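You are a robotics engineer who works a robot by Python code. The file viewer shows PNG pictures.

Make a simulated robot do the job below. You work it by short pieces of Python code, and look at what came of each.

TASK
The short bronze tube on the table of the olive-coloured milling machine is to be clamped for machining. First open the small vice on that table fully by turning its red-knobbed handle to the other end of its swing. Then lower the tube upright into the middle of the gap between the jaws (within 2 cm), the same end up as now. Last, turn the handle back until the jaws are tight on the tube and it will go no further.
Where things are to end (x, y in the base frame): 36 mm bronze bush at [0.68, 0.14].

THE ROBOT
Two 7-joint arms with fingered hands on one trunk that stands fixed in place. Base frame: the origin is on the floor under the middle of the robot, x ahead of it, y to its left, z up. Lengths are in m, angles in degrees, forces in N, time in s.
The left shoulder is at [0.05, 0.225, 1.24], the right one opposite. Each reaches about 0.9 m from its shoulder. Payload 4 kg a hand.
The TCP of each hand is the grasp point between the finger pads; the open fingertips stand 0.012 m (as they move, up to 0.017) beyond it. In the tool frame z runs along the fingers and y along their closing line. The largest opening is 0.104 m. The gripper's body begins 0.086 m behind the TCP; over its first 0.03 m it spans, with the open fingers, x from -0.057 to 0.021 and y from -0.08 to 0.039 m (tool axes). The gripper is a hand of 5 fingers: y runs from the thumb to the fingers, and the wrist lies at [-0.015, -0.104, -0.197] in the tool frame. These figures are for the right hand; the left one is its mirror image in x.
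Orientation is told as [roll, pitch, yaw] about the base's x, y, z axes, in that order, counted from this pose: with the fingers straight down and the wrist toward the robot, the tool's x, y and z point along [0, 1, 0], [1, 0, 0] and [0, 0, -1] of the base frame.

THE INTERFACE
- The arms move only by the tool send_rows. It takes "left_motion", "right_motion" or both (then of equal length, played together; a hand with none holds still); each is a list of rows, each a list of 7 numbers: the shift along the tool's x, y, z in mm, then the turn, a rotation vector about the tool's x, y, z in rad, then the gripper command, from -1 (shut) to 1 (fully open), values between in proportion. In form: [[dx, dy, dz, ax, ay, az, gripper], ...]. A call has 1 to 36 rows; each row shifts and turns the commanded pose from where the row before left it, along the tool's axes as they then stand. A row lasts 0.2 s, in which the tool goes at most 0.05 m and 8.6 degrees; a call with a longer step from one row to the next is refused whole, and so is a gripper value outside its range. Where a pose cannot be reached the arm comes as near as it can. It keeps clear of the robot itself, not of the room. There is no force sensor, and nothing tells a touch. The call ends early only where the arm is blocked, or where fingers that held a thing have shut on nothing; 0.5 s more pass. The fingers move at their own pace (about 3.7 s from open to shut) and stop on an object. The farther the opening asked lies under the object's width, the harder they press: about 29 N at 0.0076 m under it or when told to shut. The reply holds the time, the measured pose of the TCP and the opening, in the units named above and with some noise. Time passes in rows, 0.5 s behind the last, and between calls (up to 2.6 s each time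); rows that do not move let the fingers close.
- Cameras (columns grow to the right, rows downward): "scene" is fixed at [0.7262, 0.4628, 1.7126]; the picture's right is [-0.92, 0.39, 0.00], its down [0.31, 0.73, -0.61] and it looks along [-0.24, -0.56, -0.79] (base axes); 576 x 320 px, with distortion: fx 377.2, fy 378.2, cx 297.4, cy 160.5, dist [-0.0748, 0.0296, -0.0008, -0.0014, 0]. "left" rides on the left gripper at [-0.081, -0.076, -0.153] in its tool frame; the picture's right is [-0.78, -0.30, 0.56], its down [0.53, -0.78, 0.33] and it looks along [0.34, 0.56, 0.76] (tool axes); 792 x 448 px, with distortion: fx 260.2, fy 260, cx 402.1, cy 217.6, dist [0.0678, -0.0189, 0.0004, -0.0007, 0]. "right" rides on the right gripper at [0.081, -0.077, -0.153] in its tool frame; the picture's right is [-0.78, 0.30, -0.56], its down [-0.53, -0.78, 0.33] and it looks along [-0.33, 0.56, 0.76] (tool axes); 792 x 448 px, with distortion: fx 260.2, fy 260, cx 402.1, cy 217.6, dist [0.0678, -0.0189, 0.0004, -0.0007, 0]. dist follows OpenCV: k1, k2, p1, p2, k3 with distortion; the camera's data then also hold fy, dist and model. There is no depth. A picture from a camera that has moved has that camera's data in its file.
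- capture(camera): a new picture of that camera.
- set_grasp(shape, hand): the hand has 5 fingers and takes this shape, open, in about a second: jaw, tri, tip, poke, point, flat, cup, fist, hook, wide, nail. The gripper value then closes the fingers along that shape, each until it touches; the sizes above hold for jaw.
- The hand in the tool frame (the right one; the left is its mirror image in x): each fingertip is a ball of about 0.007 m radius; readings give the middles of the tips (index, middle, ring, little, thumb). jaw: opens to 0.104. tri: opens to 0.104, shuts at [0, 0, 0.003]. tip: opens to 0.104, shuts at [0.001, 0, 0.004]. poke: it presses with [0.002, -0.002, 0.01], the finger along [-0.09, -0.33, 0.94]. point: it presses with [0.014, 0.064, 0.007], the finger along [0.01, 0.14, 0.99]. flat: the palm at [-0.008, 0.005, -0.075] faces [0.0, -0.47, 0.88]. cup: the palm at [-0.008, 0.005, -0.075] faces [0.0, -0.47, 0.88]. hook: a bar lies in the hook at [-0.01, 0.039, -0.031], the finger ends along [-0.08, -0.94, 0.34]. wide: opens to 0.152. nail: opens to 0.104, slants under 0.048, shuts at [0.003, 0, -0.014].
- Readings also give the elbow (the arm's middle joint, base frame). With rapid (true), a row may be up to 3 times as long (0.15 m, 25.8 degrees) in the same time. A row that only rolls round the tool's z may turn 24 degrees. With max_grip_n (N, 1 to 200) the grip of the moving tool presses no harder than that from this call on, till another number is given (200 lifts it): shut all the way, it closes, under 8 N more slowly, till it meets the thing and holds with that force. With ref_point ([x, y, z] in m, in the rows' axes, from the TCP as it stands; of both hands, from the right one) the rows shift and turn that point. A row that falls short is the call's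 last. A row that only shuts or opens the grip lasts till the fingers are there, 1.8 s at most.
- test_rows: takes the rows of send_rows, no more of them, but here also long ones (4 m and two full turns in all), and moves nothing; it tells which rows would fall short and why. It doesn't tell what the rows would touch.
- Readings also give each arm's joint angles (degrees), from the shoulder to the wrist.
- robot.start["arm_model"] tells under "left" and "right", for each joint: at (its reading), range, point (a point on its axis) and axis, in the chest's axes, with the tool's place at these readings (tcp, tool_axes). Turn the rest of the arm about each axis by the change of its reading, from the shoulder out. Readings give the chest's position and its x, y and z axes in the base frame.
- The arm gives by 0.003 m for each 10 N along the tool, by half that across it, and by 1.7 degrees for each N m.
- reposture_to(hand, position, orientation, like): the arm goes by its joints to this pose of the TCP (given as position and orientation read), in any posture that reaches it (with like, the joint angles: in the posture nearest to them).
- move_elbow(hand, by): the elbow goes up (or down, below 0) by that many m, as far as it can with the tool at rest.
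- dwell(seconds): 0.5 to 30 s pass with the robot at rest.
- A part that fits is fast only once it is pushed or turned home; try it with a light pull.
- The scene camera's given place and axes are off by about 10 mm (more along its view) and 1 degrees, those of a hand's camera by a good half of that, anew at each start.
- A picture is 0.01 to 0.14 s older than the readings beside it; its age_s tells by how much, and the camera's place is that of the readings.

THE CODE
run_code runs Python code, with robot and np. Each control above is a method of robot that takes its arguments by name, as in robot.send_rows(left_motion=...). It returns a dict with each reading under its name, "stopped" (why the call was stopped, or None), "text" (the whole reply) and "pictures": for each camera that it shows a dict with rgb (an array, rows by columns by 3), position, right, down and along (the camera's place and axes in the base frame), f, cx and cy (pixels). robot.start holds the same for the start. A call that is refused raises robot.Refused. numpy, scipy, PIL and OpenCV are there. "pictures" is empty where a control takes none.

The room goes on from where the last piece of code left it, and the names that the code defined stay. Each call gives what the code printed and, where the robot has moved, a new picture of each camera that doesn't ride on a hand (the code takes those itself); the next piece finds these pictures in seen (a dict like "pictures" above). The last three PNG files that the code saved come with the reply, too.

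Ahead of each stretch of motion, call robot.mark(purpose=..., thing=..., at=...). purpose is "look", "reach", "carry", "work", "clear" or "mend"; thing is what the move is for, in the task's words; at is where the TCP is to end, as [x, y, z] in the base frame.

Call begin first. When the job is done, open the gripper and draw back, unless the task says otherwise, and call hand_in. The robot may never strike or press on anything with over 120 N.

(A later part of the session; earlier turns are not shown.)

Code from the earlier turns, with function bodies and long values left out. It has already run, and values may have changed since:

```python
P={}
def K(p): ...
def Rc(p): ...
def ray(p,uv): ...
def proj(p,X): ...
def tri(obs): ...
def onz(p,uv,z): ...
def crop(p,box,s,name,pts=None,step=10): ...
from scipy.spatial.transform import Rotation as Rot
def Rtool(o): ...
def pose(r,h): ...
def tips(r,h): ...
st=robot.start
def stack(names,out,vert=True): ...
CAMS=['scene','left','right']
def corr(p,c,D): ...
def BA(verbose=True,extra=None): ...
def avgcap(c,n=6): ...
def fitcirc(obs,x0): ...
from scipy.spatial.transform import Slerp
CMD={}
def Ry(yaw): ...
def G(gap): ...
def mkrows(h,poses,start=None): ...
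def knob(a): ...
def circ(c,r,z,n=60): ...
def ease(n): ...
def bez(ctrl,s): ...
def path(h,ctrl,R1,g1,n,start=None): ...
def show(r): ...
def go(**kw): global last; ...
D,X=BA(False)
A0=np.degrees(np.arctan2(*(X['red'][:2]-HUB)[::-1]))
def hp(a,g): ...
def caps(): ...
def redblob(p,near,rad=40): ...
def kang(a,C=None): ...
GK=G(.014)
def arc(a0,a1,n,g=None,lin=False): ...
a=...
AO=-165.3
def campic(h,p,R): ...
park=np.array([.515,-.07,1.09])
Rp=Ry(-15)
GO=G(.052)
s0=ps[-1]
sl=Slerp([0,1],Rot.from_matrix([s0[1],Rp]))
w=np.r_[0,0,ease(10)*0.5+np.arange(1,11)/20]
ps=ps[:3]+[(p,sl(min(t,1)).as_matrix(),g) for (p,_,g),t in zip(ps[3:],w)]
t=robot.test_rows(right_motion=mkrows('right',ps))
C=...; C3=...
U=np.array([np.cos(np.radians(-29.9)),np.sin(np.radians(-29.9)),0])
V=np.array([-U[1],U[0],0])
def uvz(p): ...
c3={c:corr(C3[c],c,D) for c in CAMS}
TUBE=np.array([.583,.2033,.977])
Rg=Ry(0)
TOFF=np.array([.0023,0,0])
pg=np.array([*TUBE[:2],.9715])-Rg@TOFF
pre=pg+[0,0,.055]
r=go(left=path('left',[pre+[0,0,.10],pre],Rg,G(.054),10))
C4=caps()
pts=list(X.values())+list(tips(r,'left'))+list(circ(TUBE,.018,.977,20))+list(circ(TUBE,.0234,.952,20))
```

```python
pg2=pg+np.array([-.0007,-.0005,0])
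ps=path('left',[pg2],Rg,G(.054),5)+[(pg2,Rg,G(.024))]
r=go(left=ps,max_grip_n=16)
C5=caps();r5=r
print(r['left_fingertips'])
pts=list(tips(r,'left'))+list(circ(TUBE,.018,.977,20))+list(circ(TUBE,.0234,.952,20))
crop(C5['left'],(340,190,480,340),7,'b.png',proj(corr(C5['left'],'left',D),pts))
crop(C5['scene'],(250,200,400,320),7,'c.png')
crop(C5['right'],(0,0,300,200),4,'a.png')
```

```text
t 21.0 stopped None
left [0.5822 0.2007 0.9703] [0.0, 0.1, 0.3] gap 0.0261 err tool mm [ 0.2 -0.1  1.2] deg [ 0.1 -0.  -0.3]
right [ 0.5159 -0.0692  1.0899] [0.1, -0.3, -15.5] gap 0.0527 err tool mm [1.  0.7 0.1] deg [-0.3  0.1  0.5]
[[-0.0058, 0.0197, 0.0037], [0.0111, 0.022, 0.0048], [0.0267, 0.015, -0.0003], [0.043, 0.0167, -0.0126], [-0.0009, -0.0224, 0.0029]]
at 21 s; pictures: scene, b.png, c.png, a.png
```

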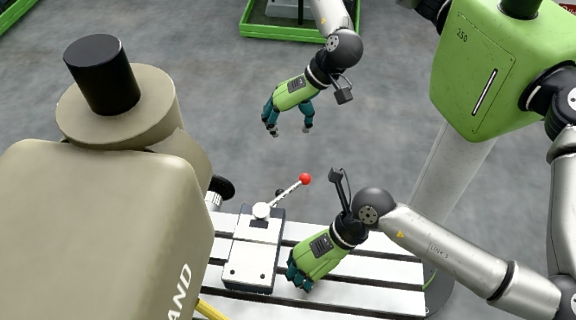

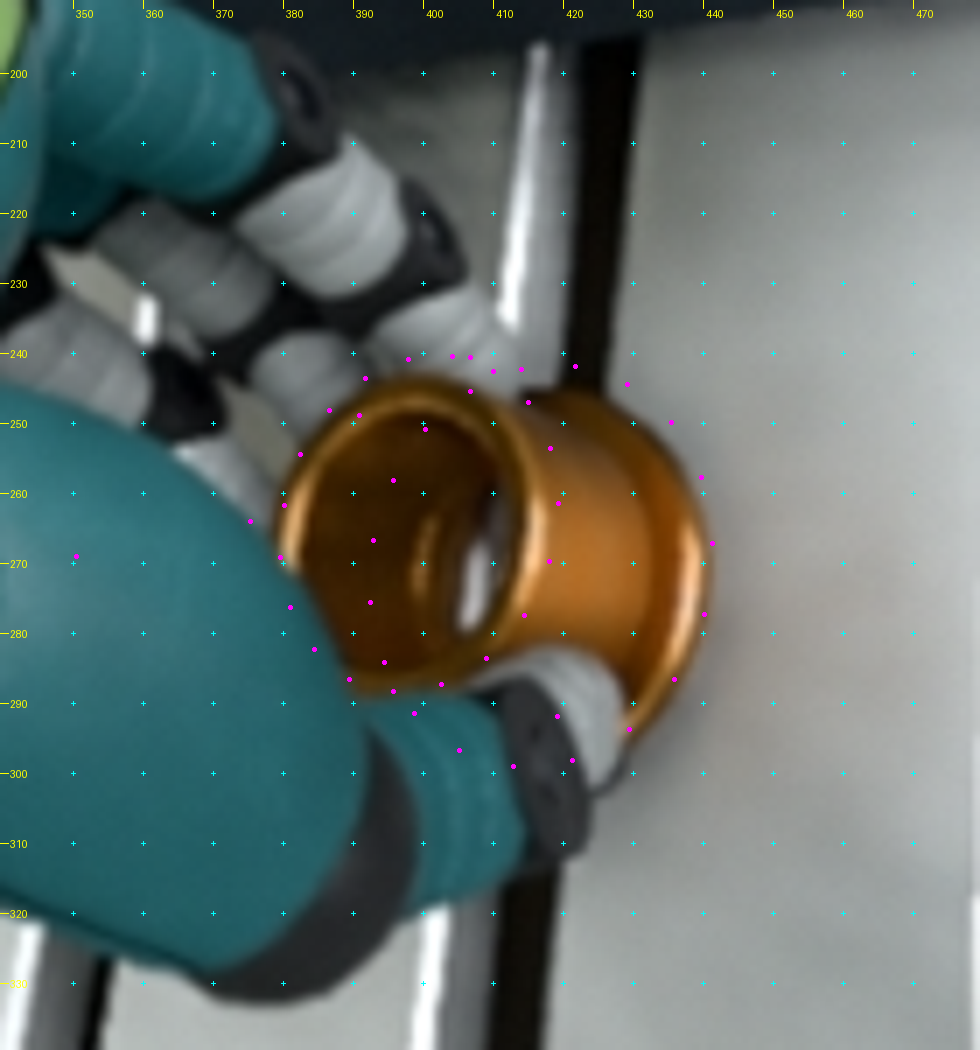

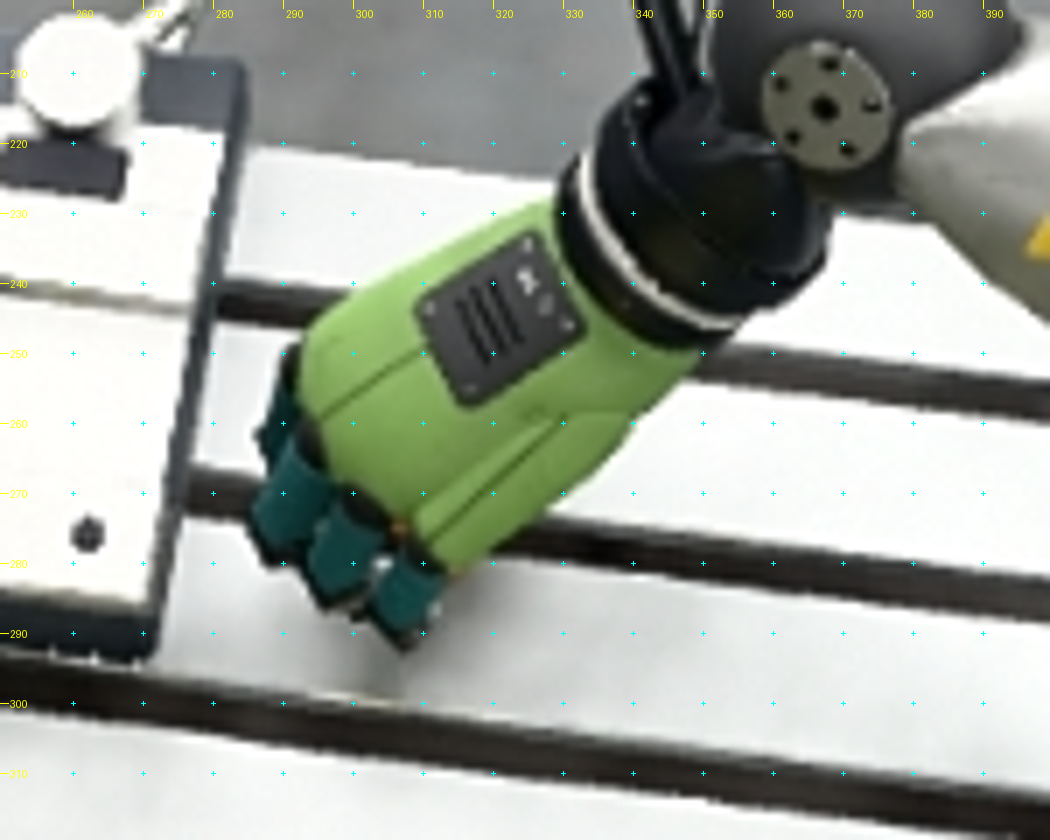

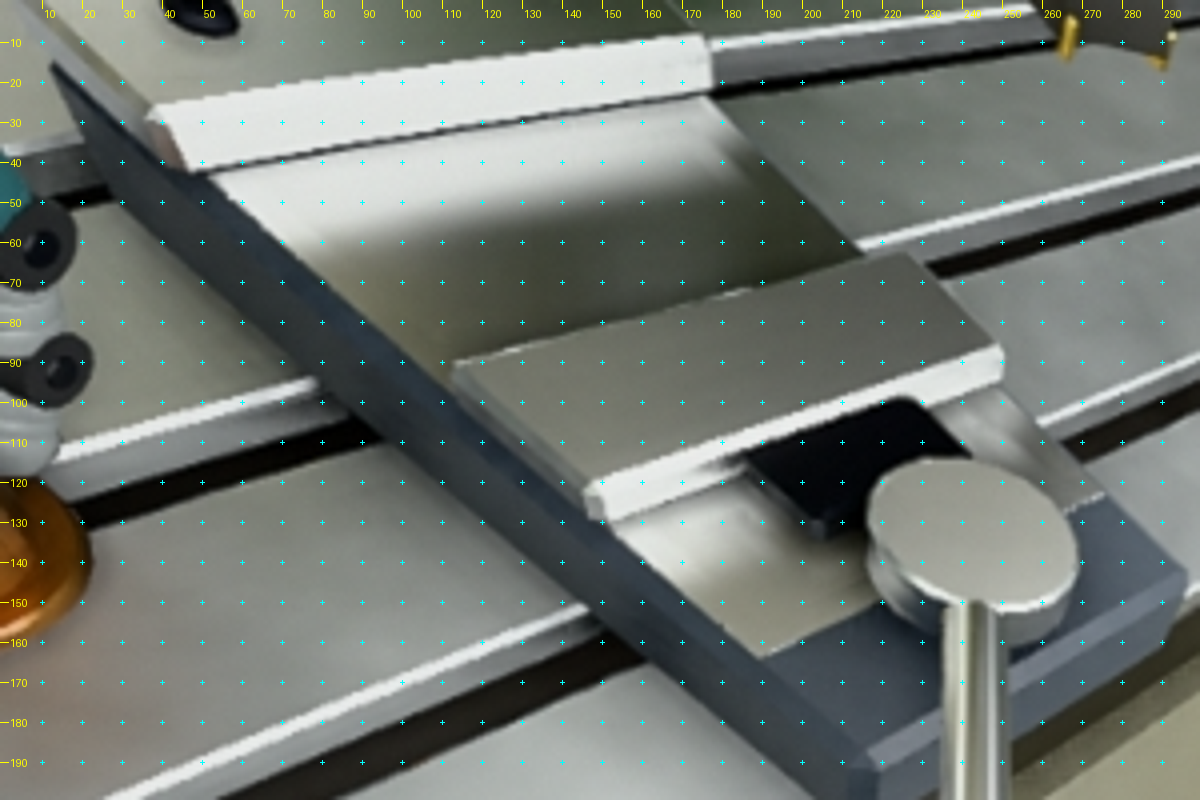

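```python
VC=U*.522+V*.4605; print(VC)
TOFF=np.array([.0025,-.001,0])
Rpl=Ry(-42); ZT=.951; ZF=.990
ppl=np.array([VC[0],VC[1],.9703+ZF-ZT])-Rpl@TOFF
pre=ppl+[0,0,.026]
GT=G(.024)
ps=path('left',[pg2+[0,0,.085],pre+[-.02,.013,.035],pre],Rpl,GT,13)
for p,R,g in ps: print(uvz(p+R@TOFF)-[0,0,.9703-ZT])
t=robot.test_rows(left_motion=mkrows('left',ps));print(t['text'])
robot.mark(purpose='carry',thing='short bronze tube (into the vice gap)',at=ppl.tolist())
if 'every row' in t['text']:
    r=go(left=ps)
    C6=caps();r6=r
    print(r['left_fingertips'])
    p,R=pose(r,'left'); c=p+R@TOFF; dz=p[2]-.9703
    pts=list(circ(c,.018,.977+dz,20))+list(circ(c,.0234,.952+dz,20))+[X[k] for k in ['holeFar','holeNear','hub','fj_frontfar','fj_frontnear','plate_far','plate_near']]
    crop(C6['left'],(300,130,620,400),4,'b.png',proj(corr(C6['left'],'left',D),pts))
    crop(C6['scene'],(190,170,340,310),7,'c.png')
    crop(C6['right'],(0,0,300,200),4,'a.png',proj(corr(C6['right'],'right',D),pts))
```

```text
[0.6821 0.139  0.    ]
[0.4029 0.4658 0.9577]
[0.4039 0.4658 0.967 ]
[0.4066 0.4658 0.9792]
[0.4121 0.4656 0.9932]
[0.4215 0.4653 1.0071]
[0.4346 0.4647 1.0192]
[0.4506 0.464  1.028 ]
[0.4679 0.4632 1.0329]
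[0.4847 0.4623 1.0338]
[0.4996 0.4616 1.0312]
[0.5111 0.461  1.0261]
[0.5185 0.4607 1.0202]
[0.522  0.4605 1.016 ]
every row is in reach
left fingertips at the last pose, as now bent (base frame): [[0.693, 0.118, 1.032], [0.706, 0.129, 1.031], [0.711, 0.146, 1.036], [0.723, 0.156, 1.048], [0.665, 0.15, 1.032]]
t 24.0 stopped None
left [0.682  0.1363 1.0349] [-0.2, -0.1, -41.9] gap 0.0265 err tool mm [0.4 0.7 0.4] deg [-0.1 -0.2 -0.1]
right [ 0.5159 -0.069   1.0899] [0.1, -0.3, -15.5] gap 0.0527 err tool mm [1.2 0.6 0.1] deg [-0.3  0.1  0.5]
[[-0.006, 0.0194, 0.0033], [0.0108, 0.0208, 0.0052], [0.0272, 0.0141, 0.0], [0.0436, 0.0158, -0.0121], [0.0004, -0.0228, 0.0028]]
at 24 s; pictures: scene, b.png, c.png, a.png
```

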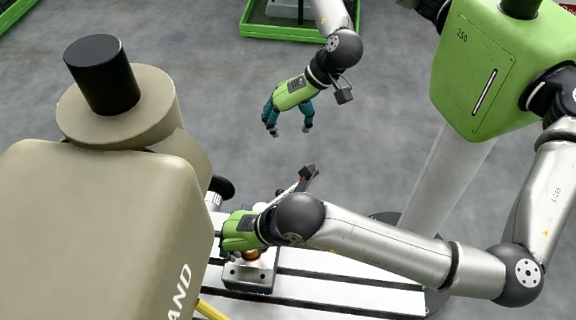

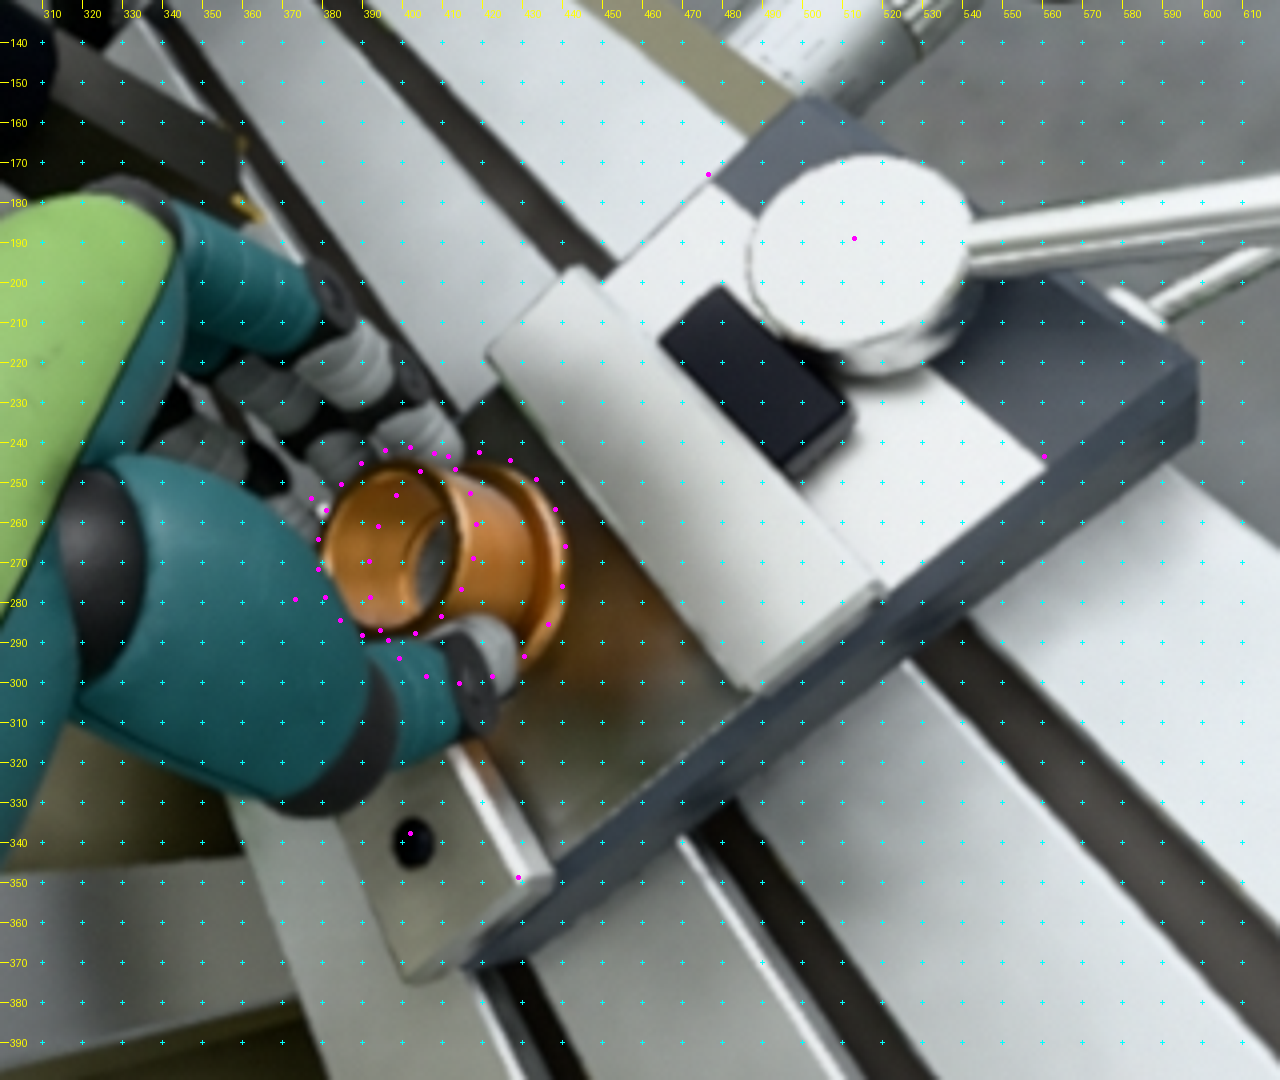

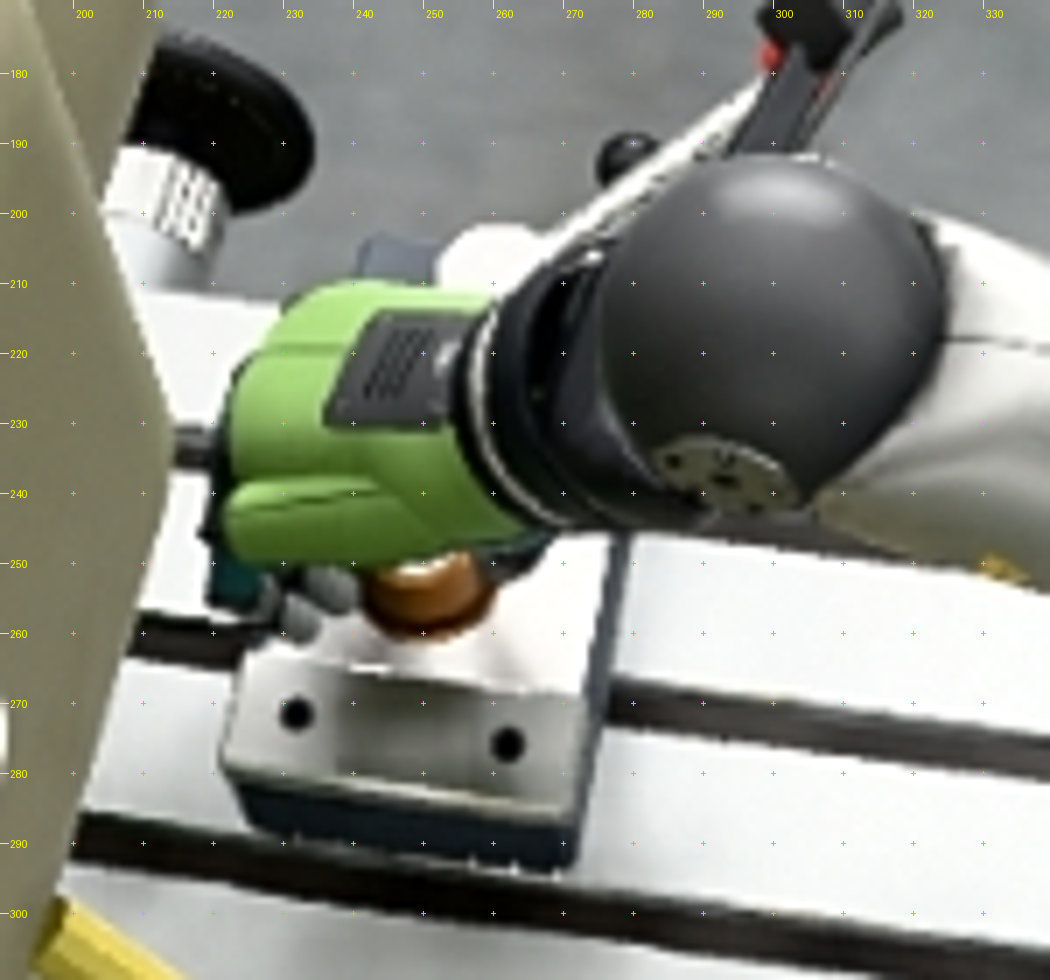

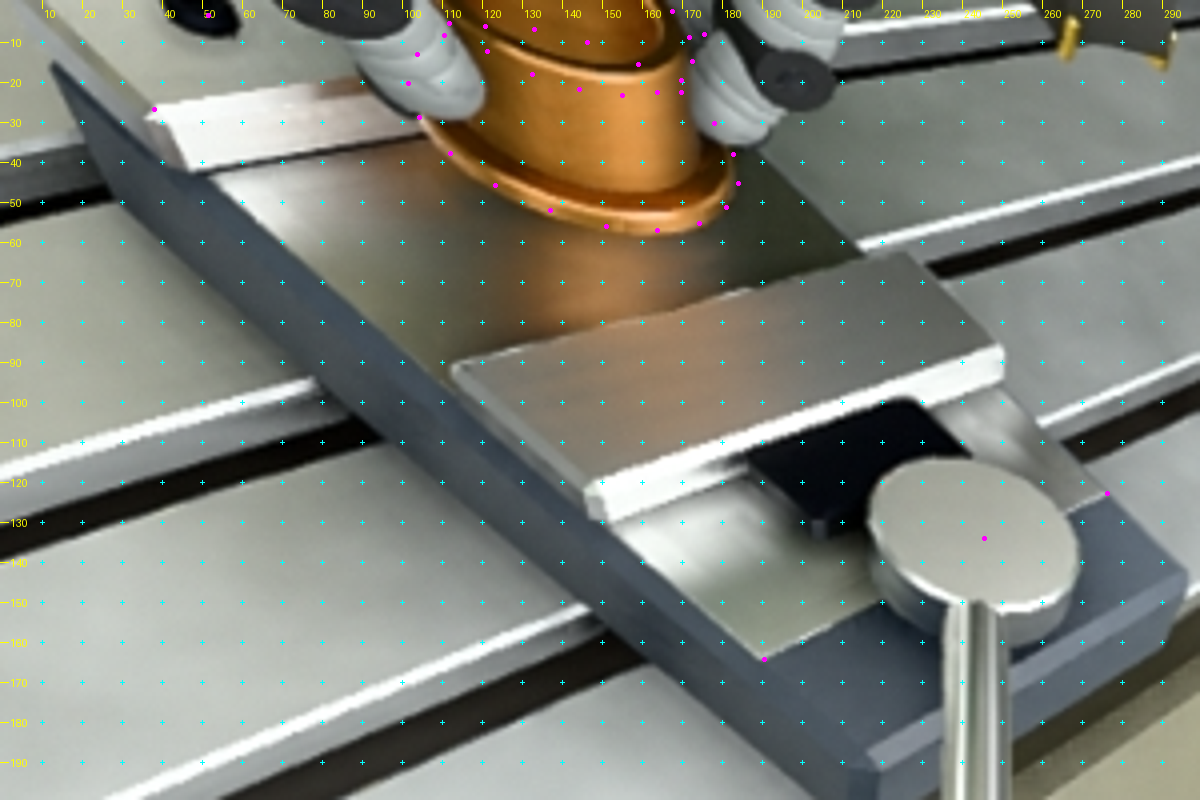

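```python
pp=ppl+[0,0,-.0003]-V*0.0003
r=go(left=path('left',[pp],Rpl,GT,5))
C7=caps();r7=r
print(r['left_fingertips'])
p,R=pose(r,'left'); c=p+R@TOFF; dz=p[2]-.9703
pts=list(circ(c,.018,.977+dz,20))+list(circ(c,.0234,.952+dz,20))+[X[k] for k in ['holeFar','holeNear','hub','fj_frontfar','fj_frontnear','plate_far','plate_near']]
crop(C6['left'],(360,220,460,320),7,'b1.png');crop(C7['left'],(360,220,460,320),7,'b2.png');stack(['b1.png','b2.png'],'b.png',False)
crop(C7['scene'],(200,210,300,300),10,'c.png')
crop(C7['right'],(0,0,300,150),5,'a.png',proj(corr(C7['right'],'right',D),pts))
```

```text
t 25.3 stopped None
left [0.6814 0.135  1.0113] [-0.1, -0.2, -42.1] gap 0.0265 err tool mm [-0.6  1.1 -2.3] deg [-0.2 -0.1  0.1]
right [ 0.5157 -0.0692  1.09  ] [0.1, -0.3, -15.5] gap 0.0527 err tool mm [1.  0.5 0. ] deg [-0.3  0.1  0.5]
[[-0.006, 0.0194, 0.0033], [0.0108, 0.0208, 0.0052], [0.0272, 0.0141, 0.0], [0.0436, 0.0158, -0.0121], [0.0004, -0.0228, 0.0028]]
at 25 s; pictures: scene, b.png, c.png, a.png
```

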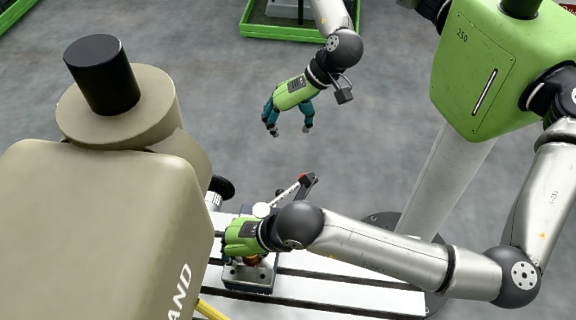

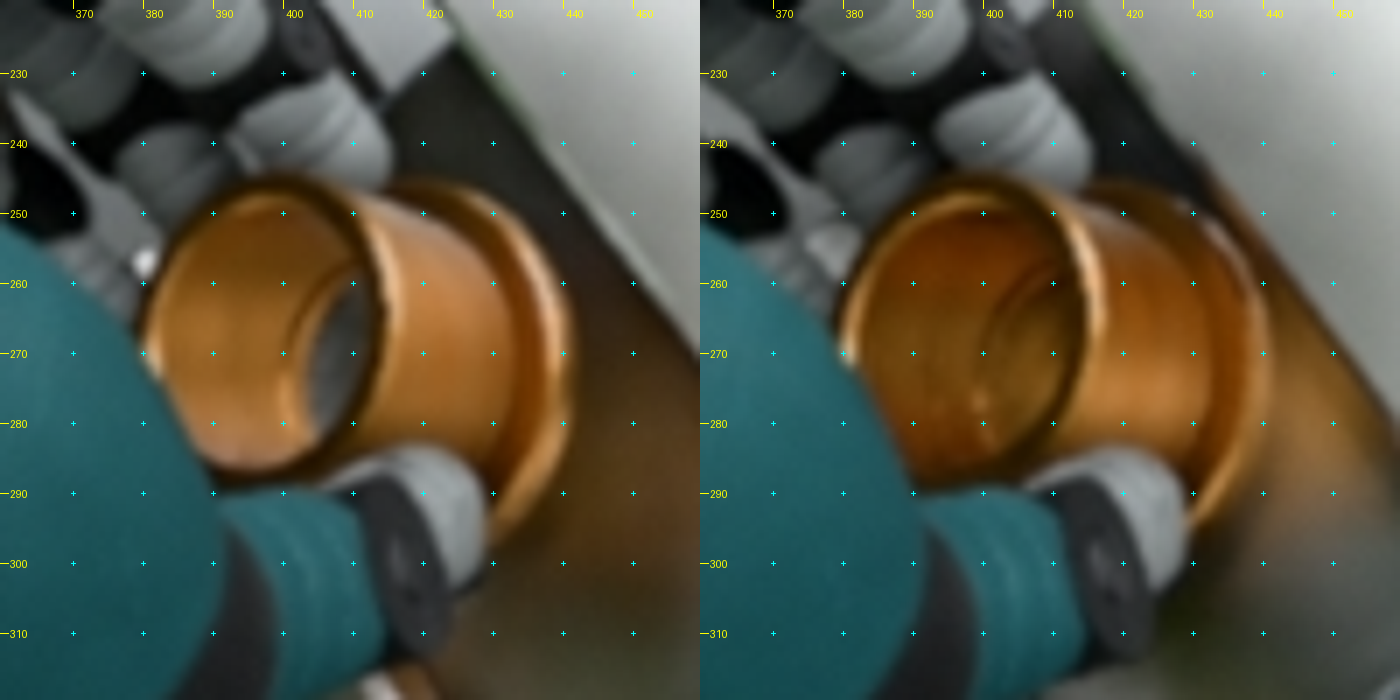

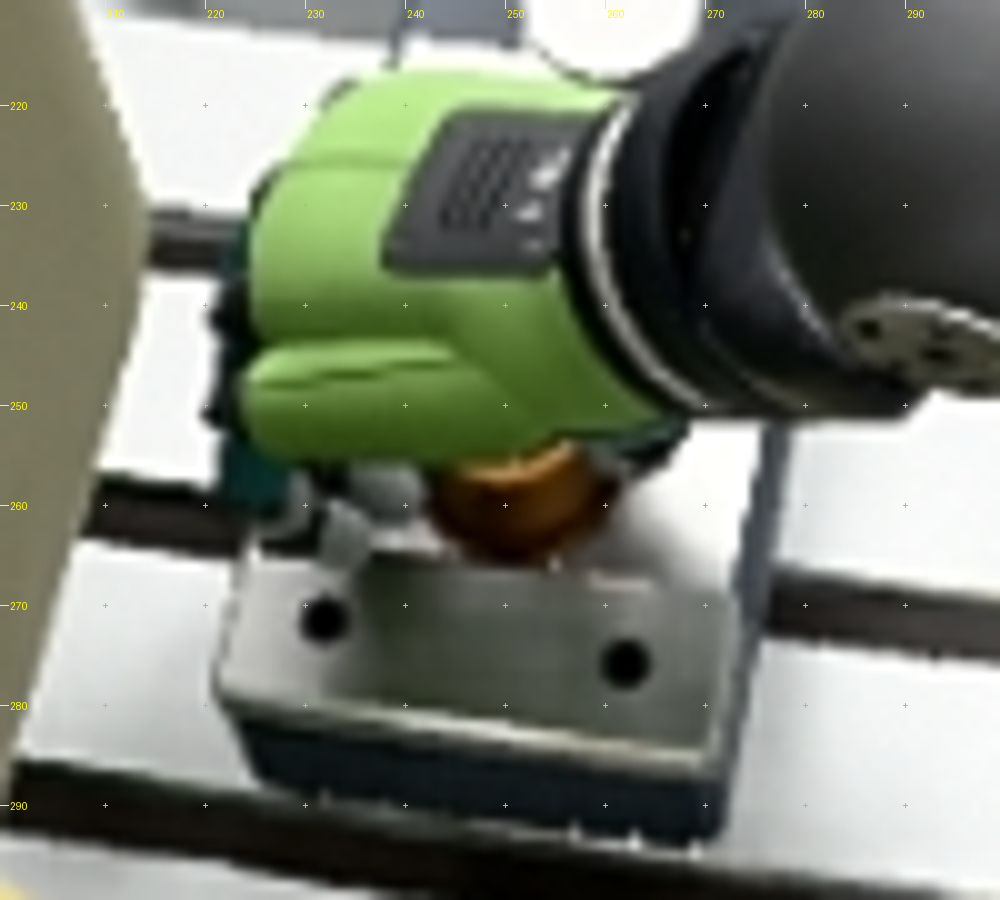

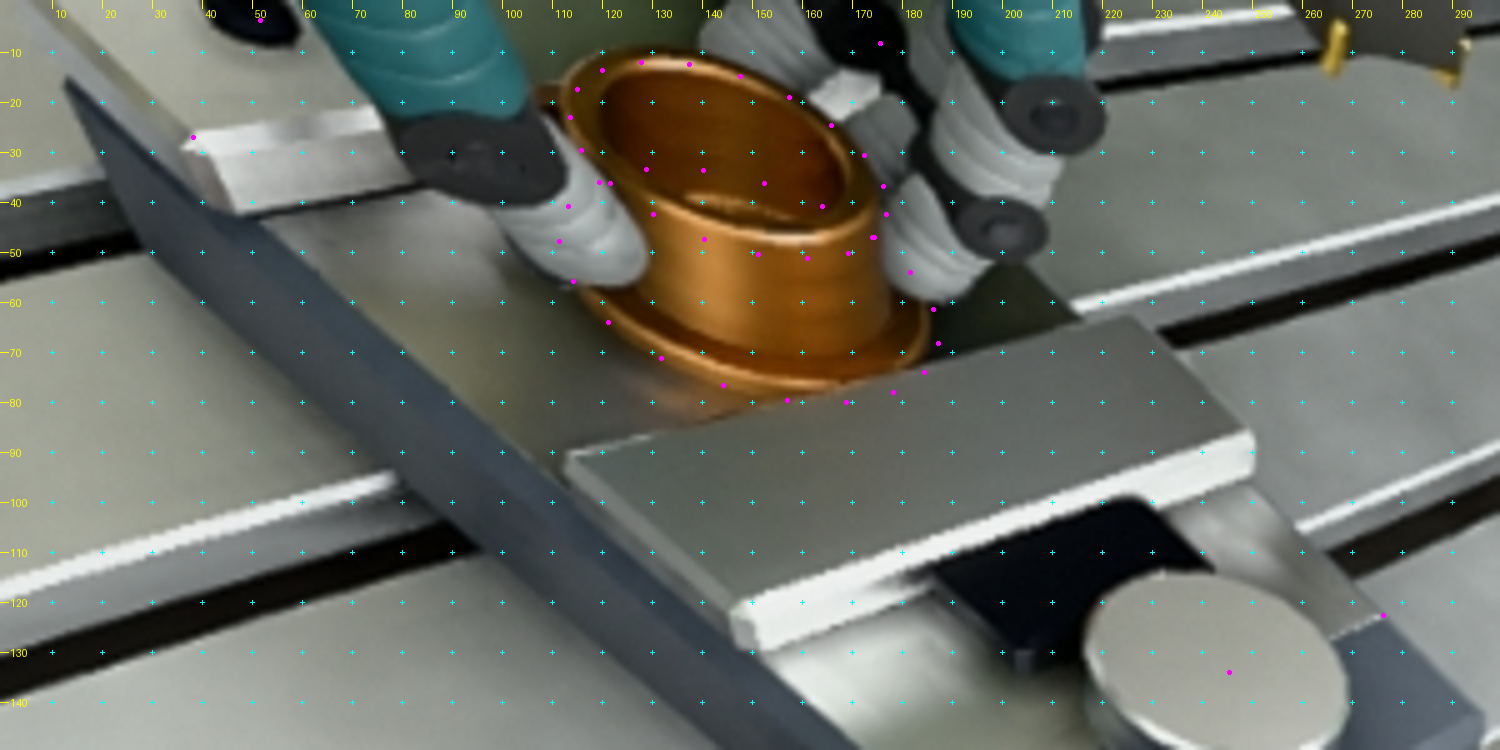

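```python
lpark=np.array([.56,.29,1.14])
robot.mark(purpose='clear',thing='short bronze tube',at=lpark.tolist())
GL=G(.056)
s0=(pp+[0,0,.0015],Rpl,G(.03))
ps=[s0,(s0[0],Rpl,GL)]
ps+=path('left',[pp+[0,0,.07],pp+[-.02,.015,.10],lpark],Rpl,GL,11,start=ps[-1])
t=robot.test_rows(left_motion=mkrows('left',ps));print(t['text'])
if 'every row' in t['text']:
    r=go(left=ps)
    o,C8=kang(AO);r8=r
    crop(C8['left'],(300,0,700,260),4,'b.png',step=20)
    crop(C8['scene'],(200,190,310,300),10,'c.png')
    crop(C8['right'],(0,0,300,150),5,'a.png')
```

```text
every row is in reach
left fingertips at the last pose, as now bent (base frame): [[0.571, 0.272, 1.136], [0.584, 0.284, 1.135], [0.589, 0.3, 1.14], [0.601, 0.311, 1.152], [0.544, 0.305, 1.137]]
t 29.2 stopped None
left [0.5614 0.288  1.1399] [0.0, -0.1, -42.1] gap 0.0566 err tool mm [-0.5  2.4  0.1] deg [-0.1 -0.   0.1]
right [ 0.5159 -0.0692  1.0899] [0.1, -0.3, -15.5] gap 0.0527 err tool mm [1.  0.7 0.1] deg [-0.3  0.1  0.5]
  knob scene [304.7 178.6] 91 ang -165.4 rad 0.1196
  knob left [584.8  70.7] 621 ang -165.5 rad 0.1190
  knob right [240.6 261.4] 1350 ang -165.4 rad 0.1200
at 29 s; pictures: scene, b.png, c.png, a.png
```

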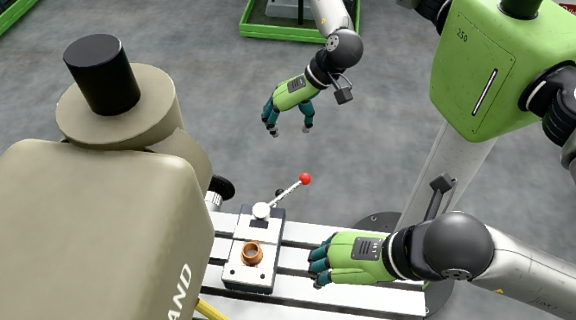

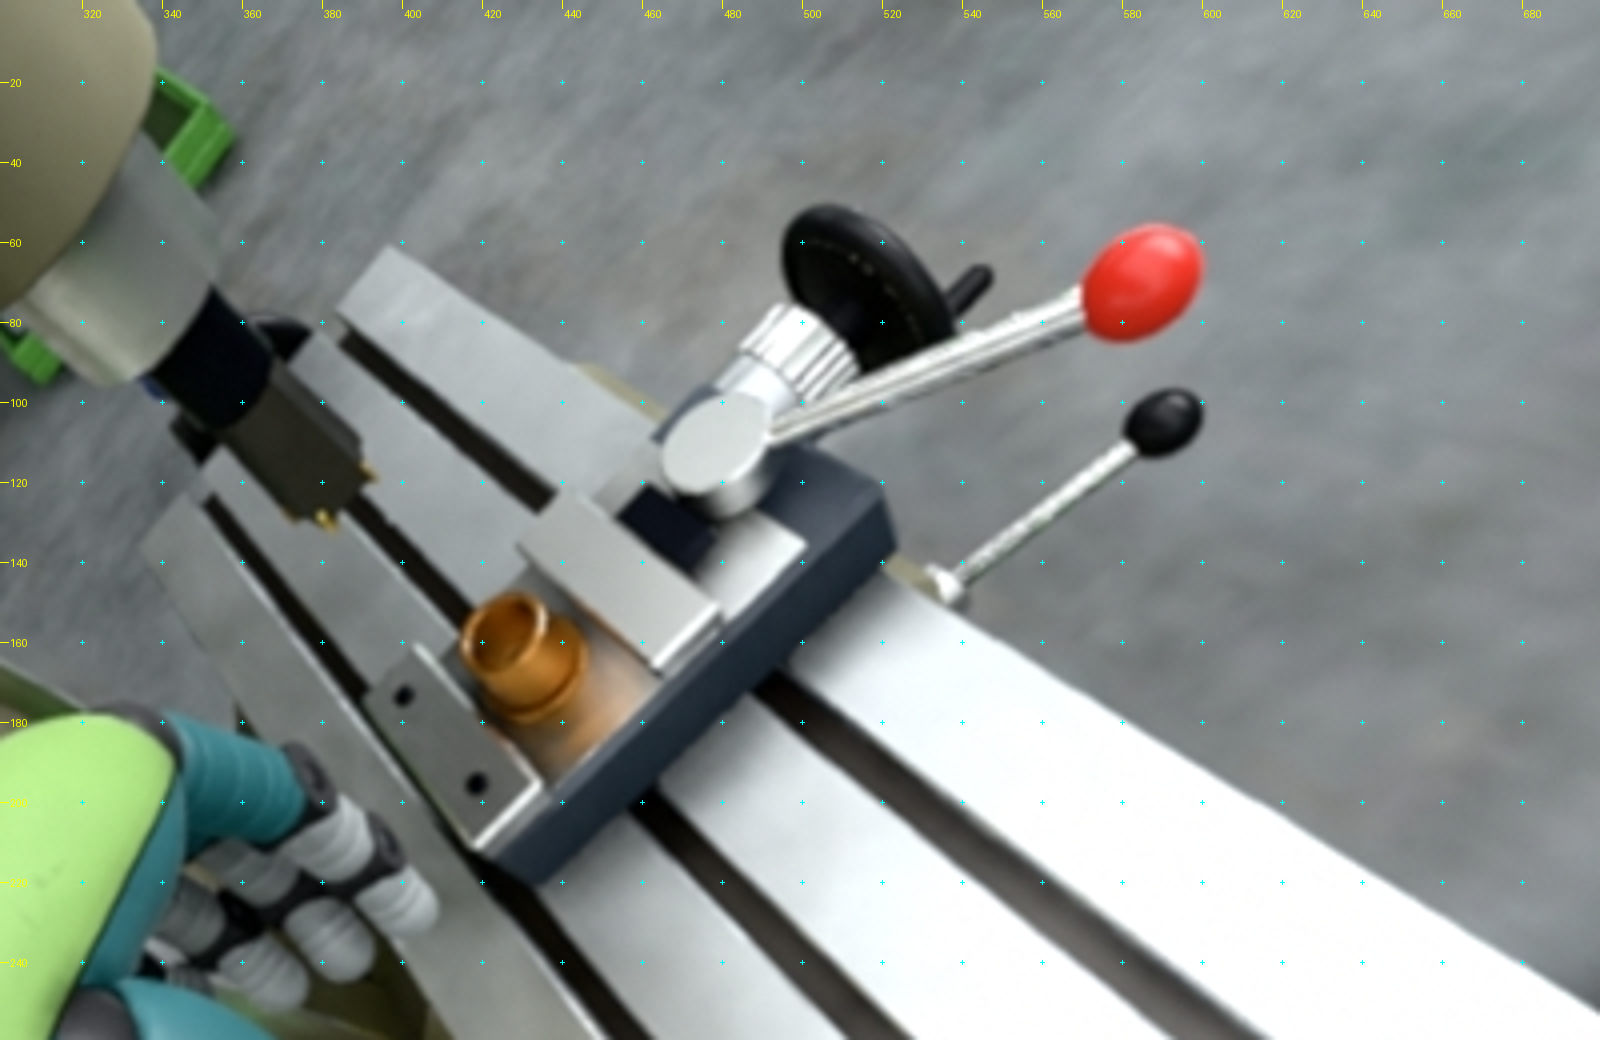

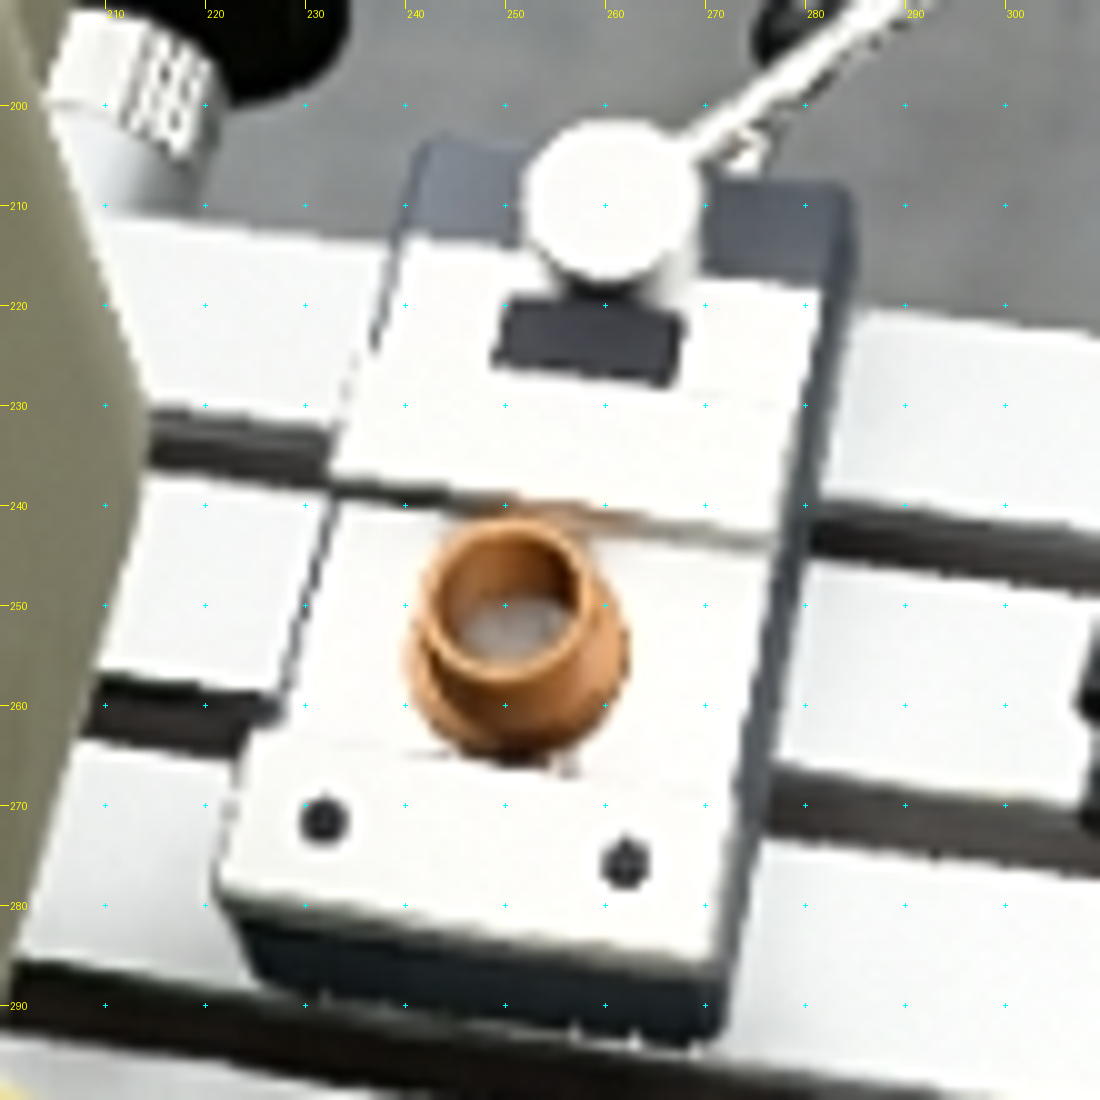

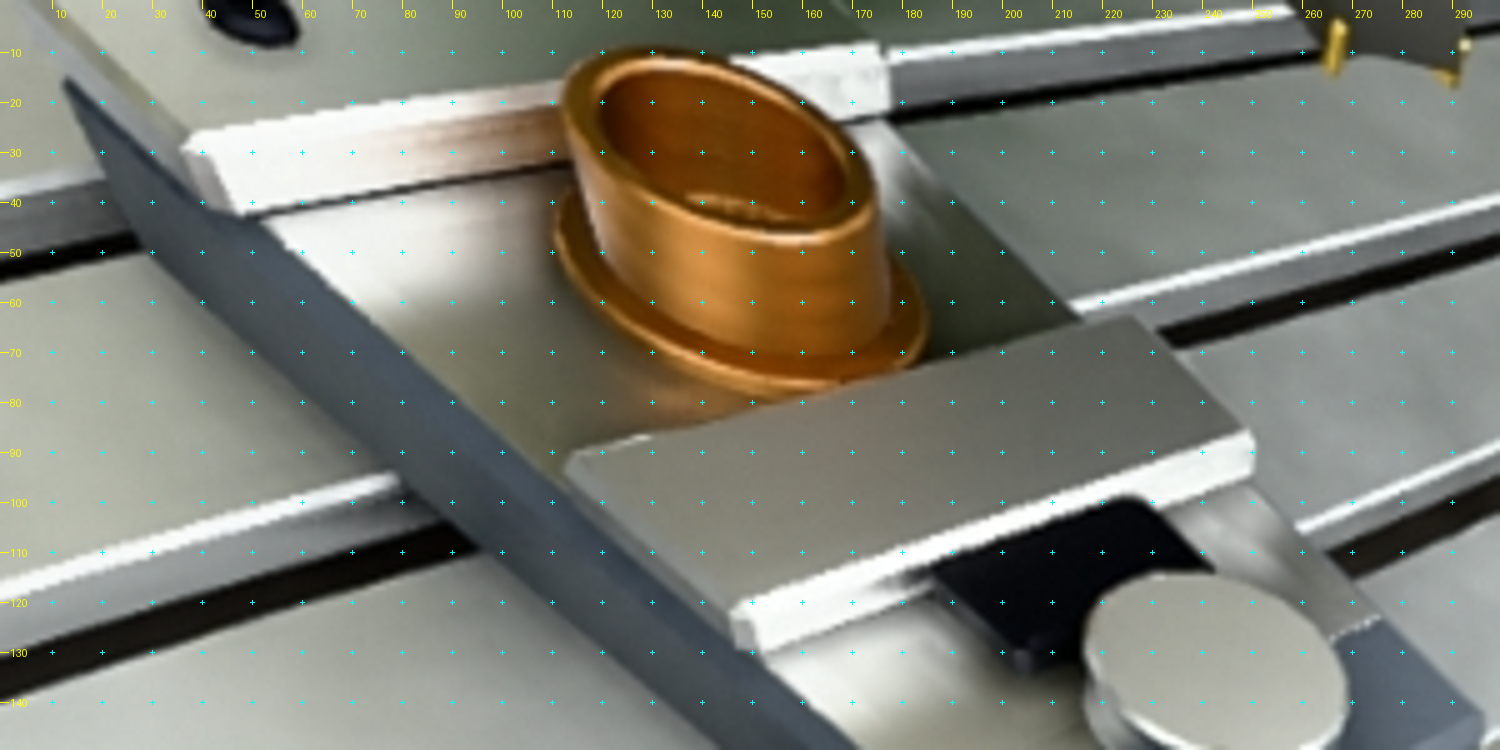

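```python
AO=-165.3
tg=hp(AO,GO)
robot.mark(purpose='reach',thing='red-knobbed handle of the vice',at=tg[0].tolist())
ps=path('right',[tg[0]+[0,-.005,.08],tg[0]+[0,0,.08],tg[0]],tg[1],GO,13)
sl=Slerp([0,1],Rot.from_matrix([CMD['right'][1],tg[1]])); w=np.r_[ease(9)*0.5+np.arange(1,10)/18,1,1,1,1]
ps=[(p,sl(min(t,1)).as_matrix(),g) for (p,_,g),t in zip(ps,w)]
ps+=[hp(AO,GK)]
for p,R,g in ps: print(np.round(R.T@(knob(AO)-p)*1000,1))
t=robot.test_rows(right_motion=mkrows('right',ps));print(t['text'])
if 'every row' in t['text']:
    r=go(right=ps,max_grip_n=200); a=AO
    o,C=kang(AO); print(r['right_fingertips'])
    crop(C['right'],(0,0,792,448),2,'a.png',step=50)
    crop(C['left'],(300,0,700,260),4,'b.png',step=20)
```

```text
[ 83.6 -28.6  68.5]
[ 72.7 -33.6  69.6]
[ 58.7 -36.1  71. ]
[ 43.2 -35.1  72.5]
[ 27.7 -29.9  73.6]
[ 13.9 -20.7  72.9]
[ 3.8 -9.7 66.4]
[-0.5 -3.4 52.5]
[-1.6 -1.  37.8]
[-1.9 -0.3 24.4]
[-2.  -0.1 13.2]
[-2.  -0.   4.9]
[-2.  0.  0.]
[-2.  0.  0.]
every row is in reach
right fingertips at the last pose, as now bent (base frame): [[0.535, -0.005, 1.018], [0.519, -0.01, 1.018], [0.504, -0.017, 1.022], [0.491, -0.024, 1.034], [0.507, 0.056, 1.019]]
t 33.6 stopped None
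left [0.5618 0.2881 1.1399] [-0.1, 0.0, -42.0] gap 0.0566 err tool mm [-0.2  2.6  0.1] deg [-0.  -0.1 -0. ]
right [0.518  0.0247 1.0205] [-0.1, 0.0, -70.5] gap 0.018 err tool mm [ 0.2 -0.8  1.7] deg [ 0.  -0.1  0.2]
  knob left [597.2  68.8] 58 ang -166.3 rad 0.1308
  knob right [403.  269.9] 1038 ang -164.5 rad 0.1207
[[0.0069, 0.016, 0.0046], [-0.0105, 0.0168, 0.0041], [-0.027, 0.0117, 0.0011], [-0.0428, 0.0134, -0.0116], [-0.0003, -0.0172, 0.0017]]
at 34 s; pictures: scene, a.png, b.png
```

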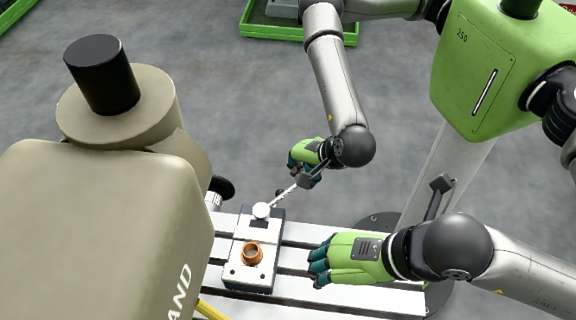

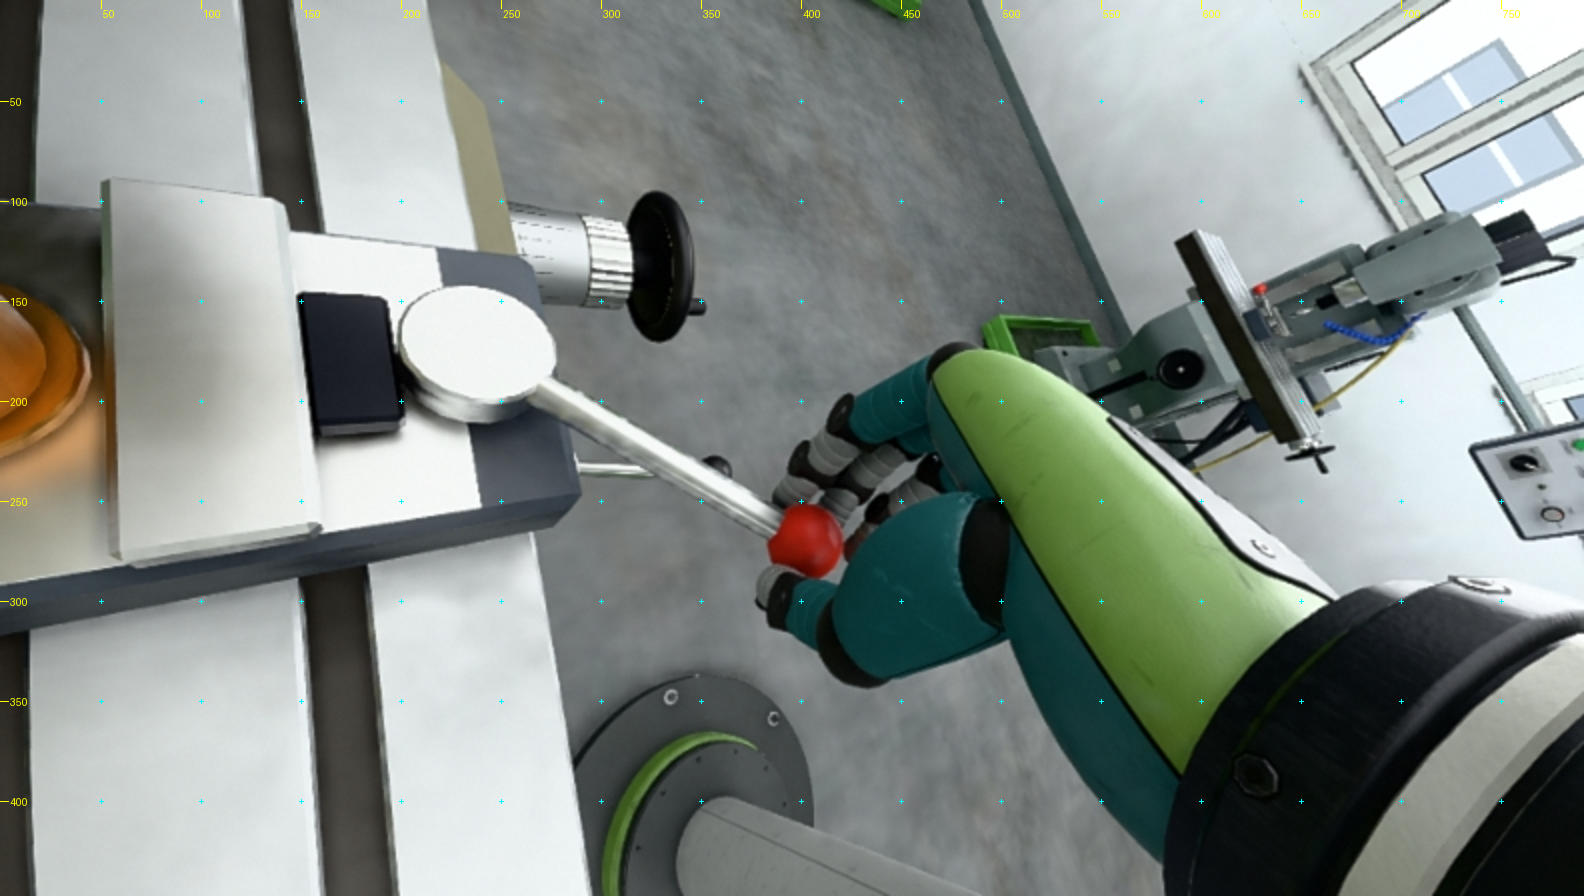

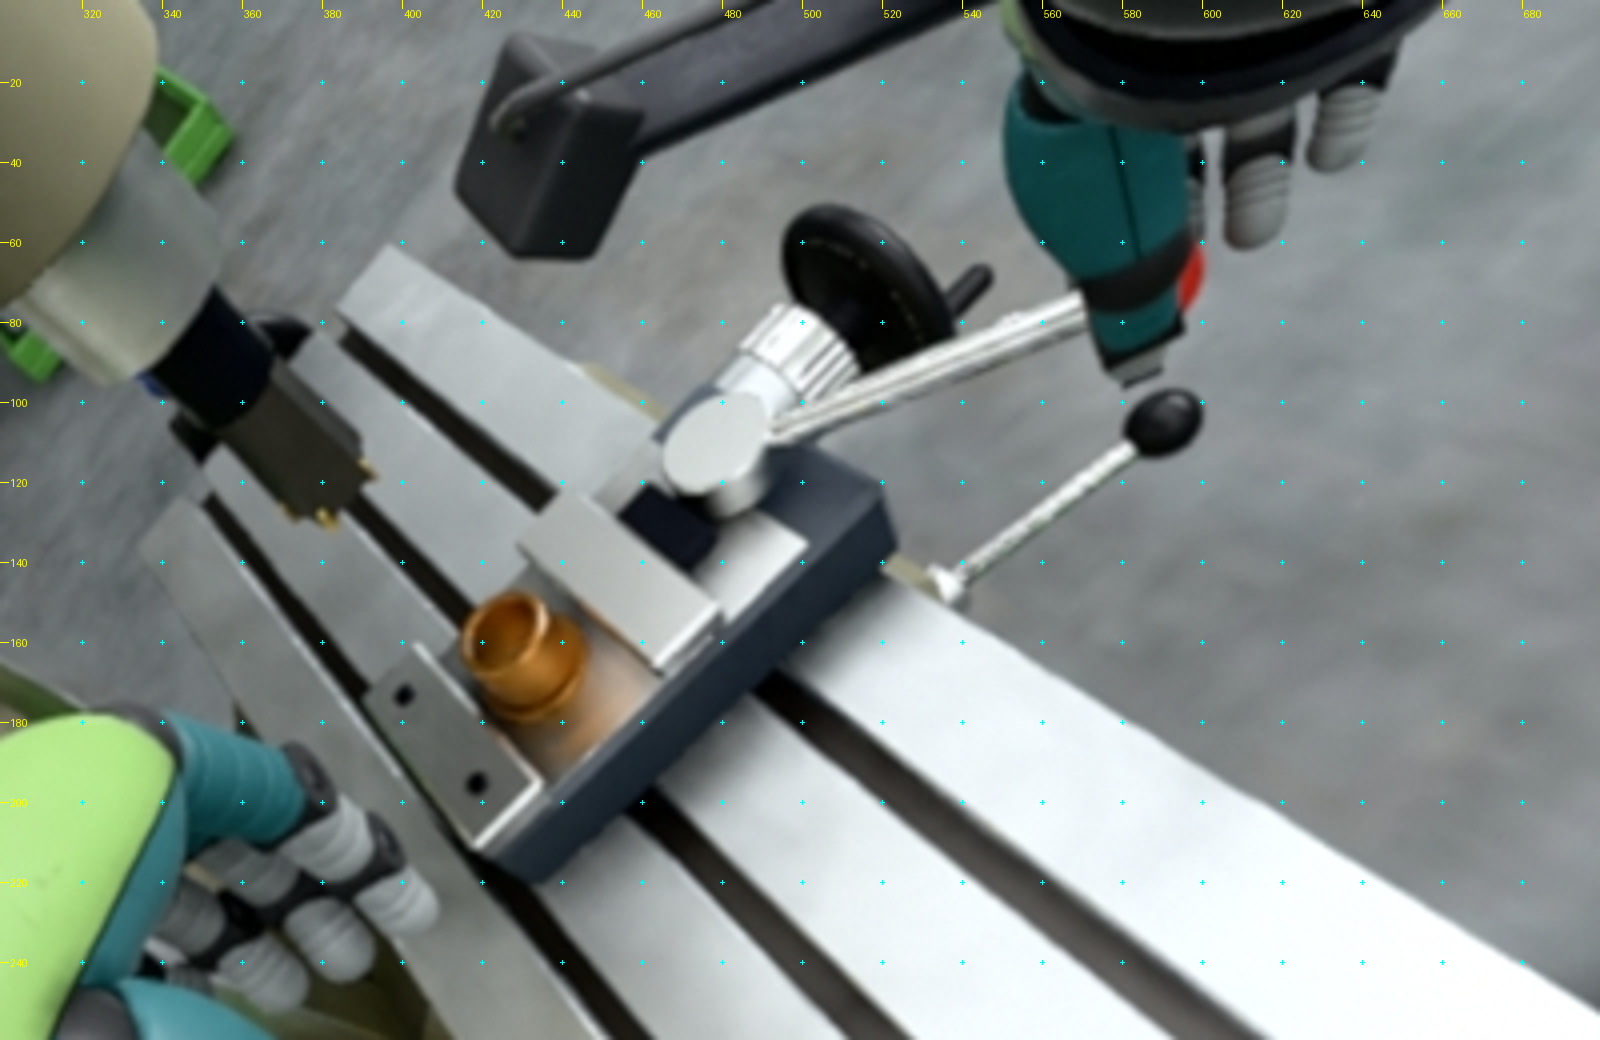

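```python
robot.mark(purpose='work',thing='red-knobbed handle of the vice (close the jaws on the tube)',at=hp(-100,0)[0].tolist())
r=go(right=arc(a,-110,13)); a=-110
o,C=kang(a); print(r['right_fingertips'])
crop(C['right'],(0,0,792,448),2,'a.png',step=50)
crop(C['left'],(360,0,620,240),4,'b.png',step=20)
crop(C['scene'],(200,140,330,300),7,'c.png')
```

```text
t 36.7 stopped None
left [0.5607 0.2901 1.141 ] [-0.1, -0.1, -42.0] gap 0.0566 err tool mm [ 0.5  0.5 -1. ] deg [-0.1 -0.1  0. ]
right [ 0.5873 -0.0535  1.0215] [0.3, 0.5, -15.2] gap 0.0182 err tool mm [ 2.5 -5.4  0.7] deg [0.5 0.3 0.2]
  knob scene [265.6 161.3] 78 ang -114.9 rad 0.1211
  knob left [540.7  24.5] 388 ang -113.7 rad 0.1180
  knob right [400.7 276.6] 1063 ang -113.8 rad 0.1189
[[0.0061, 0.0126, 0.003], [-0.0114, 0.0132, 0.0025], [-0.0276, 0.0104, -0.0003], [-0.0428, 0.0134, -0.0116], [0.0017, -0.0221, 0.0018]]
at 37 s; pictures: scene, a.png, b.png, c.png
```

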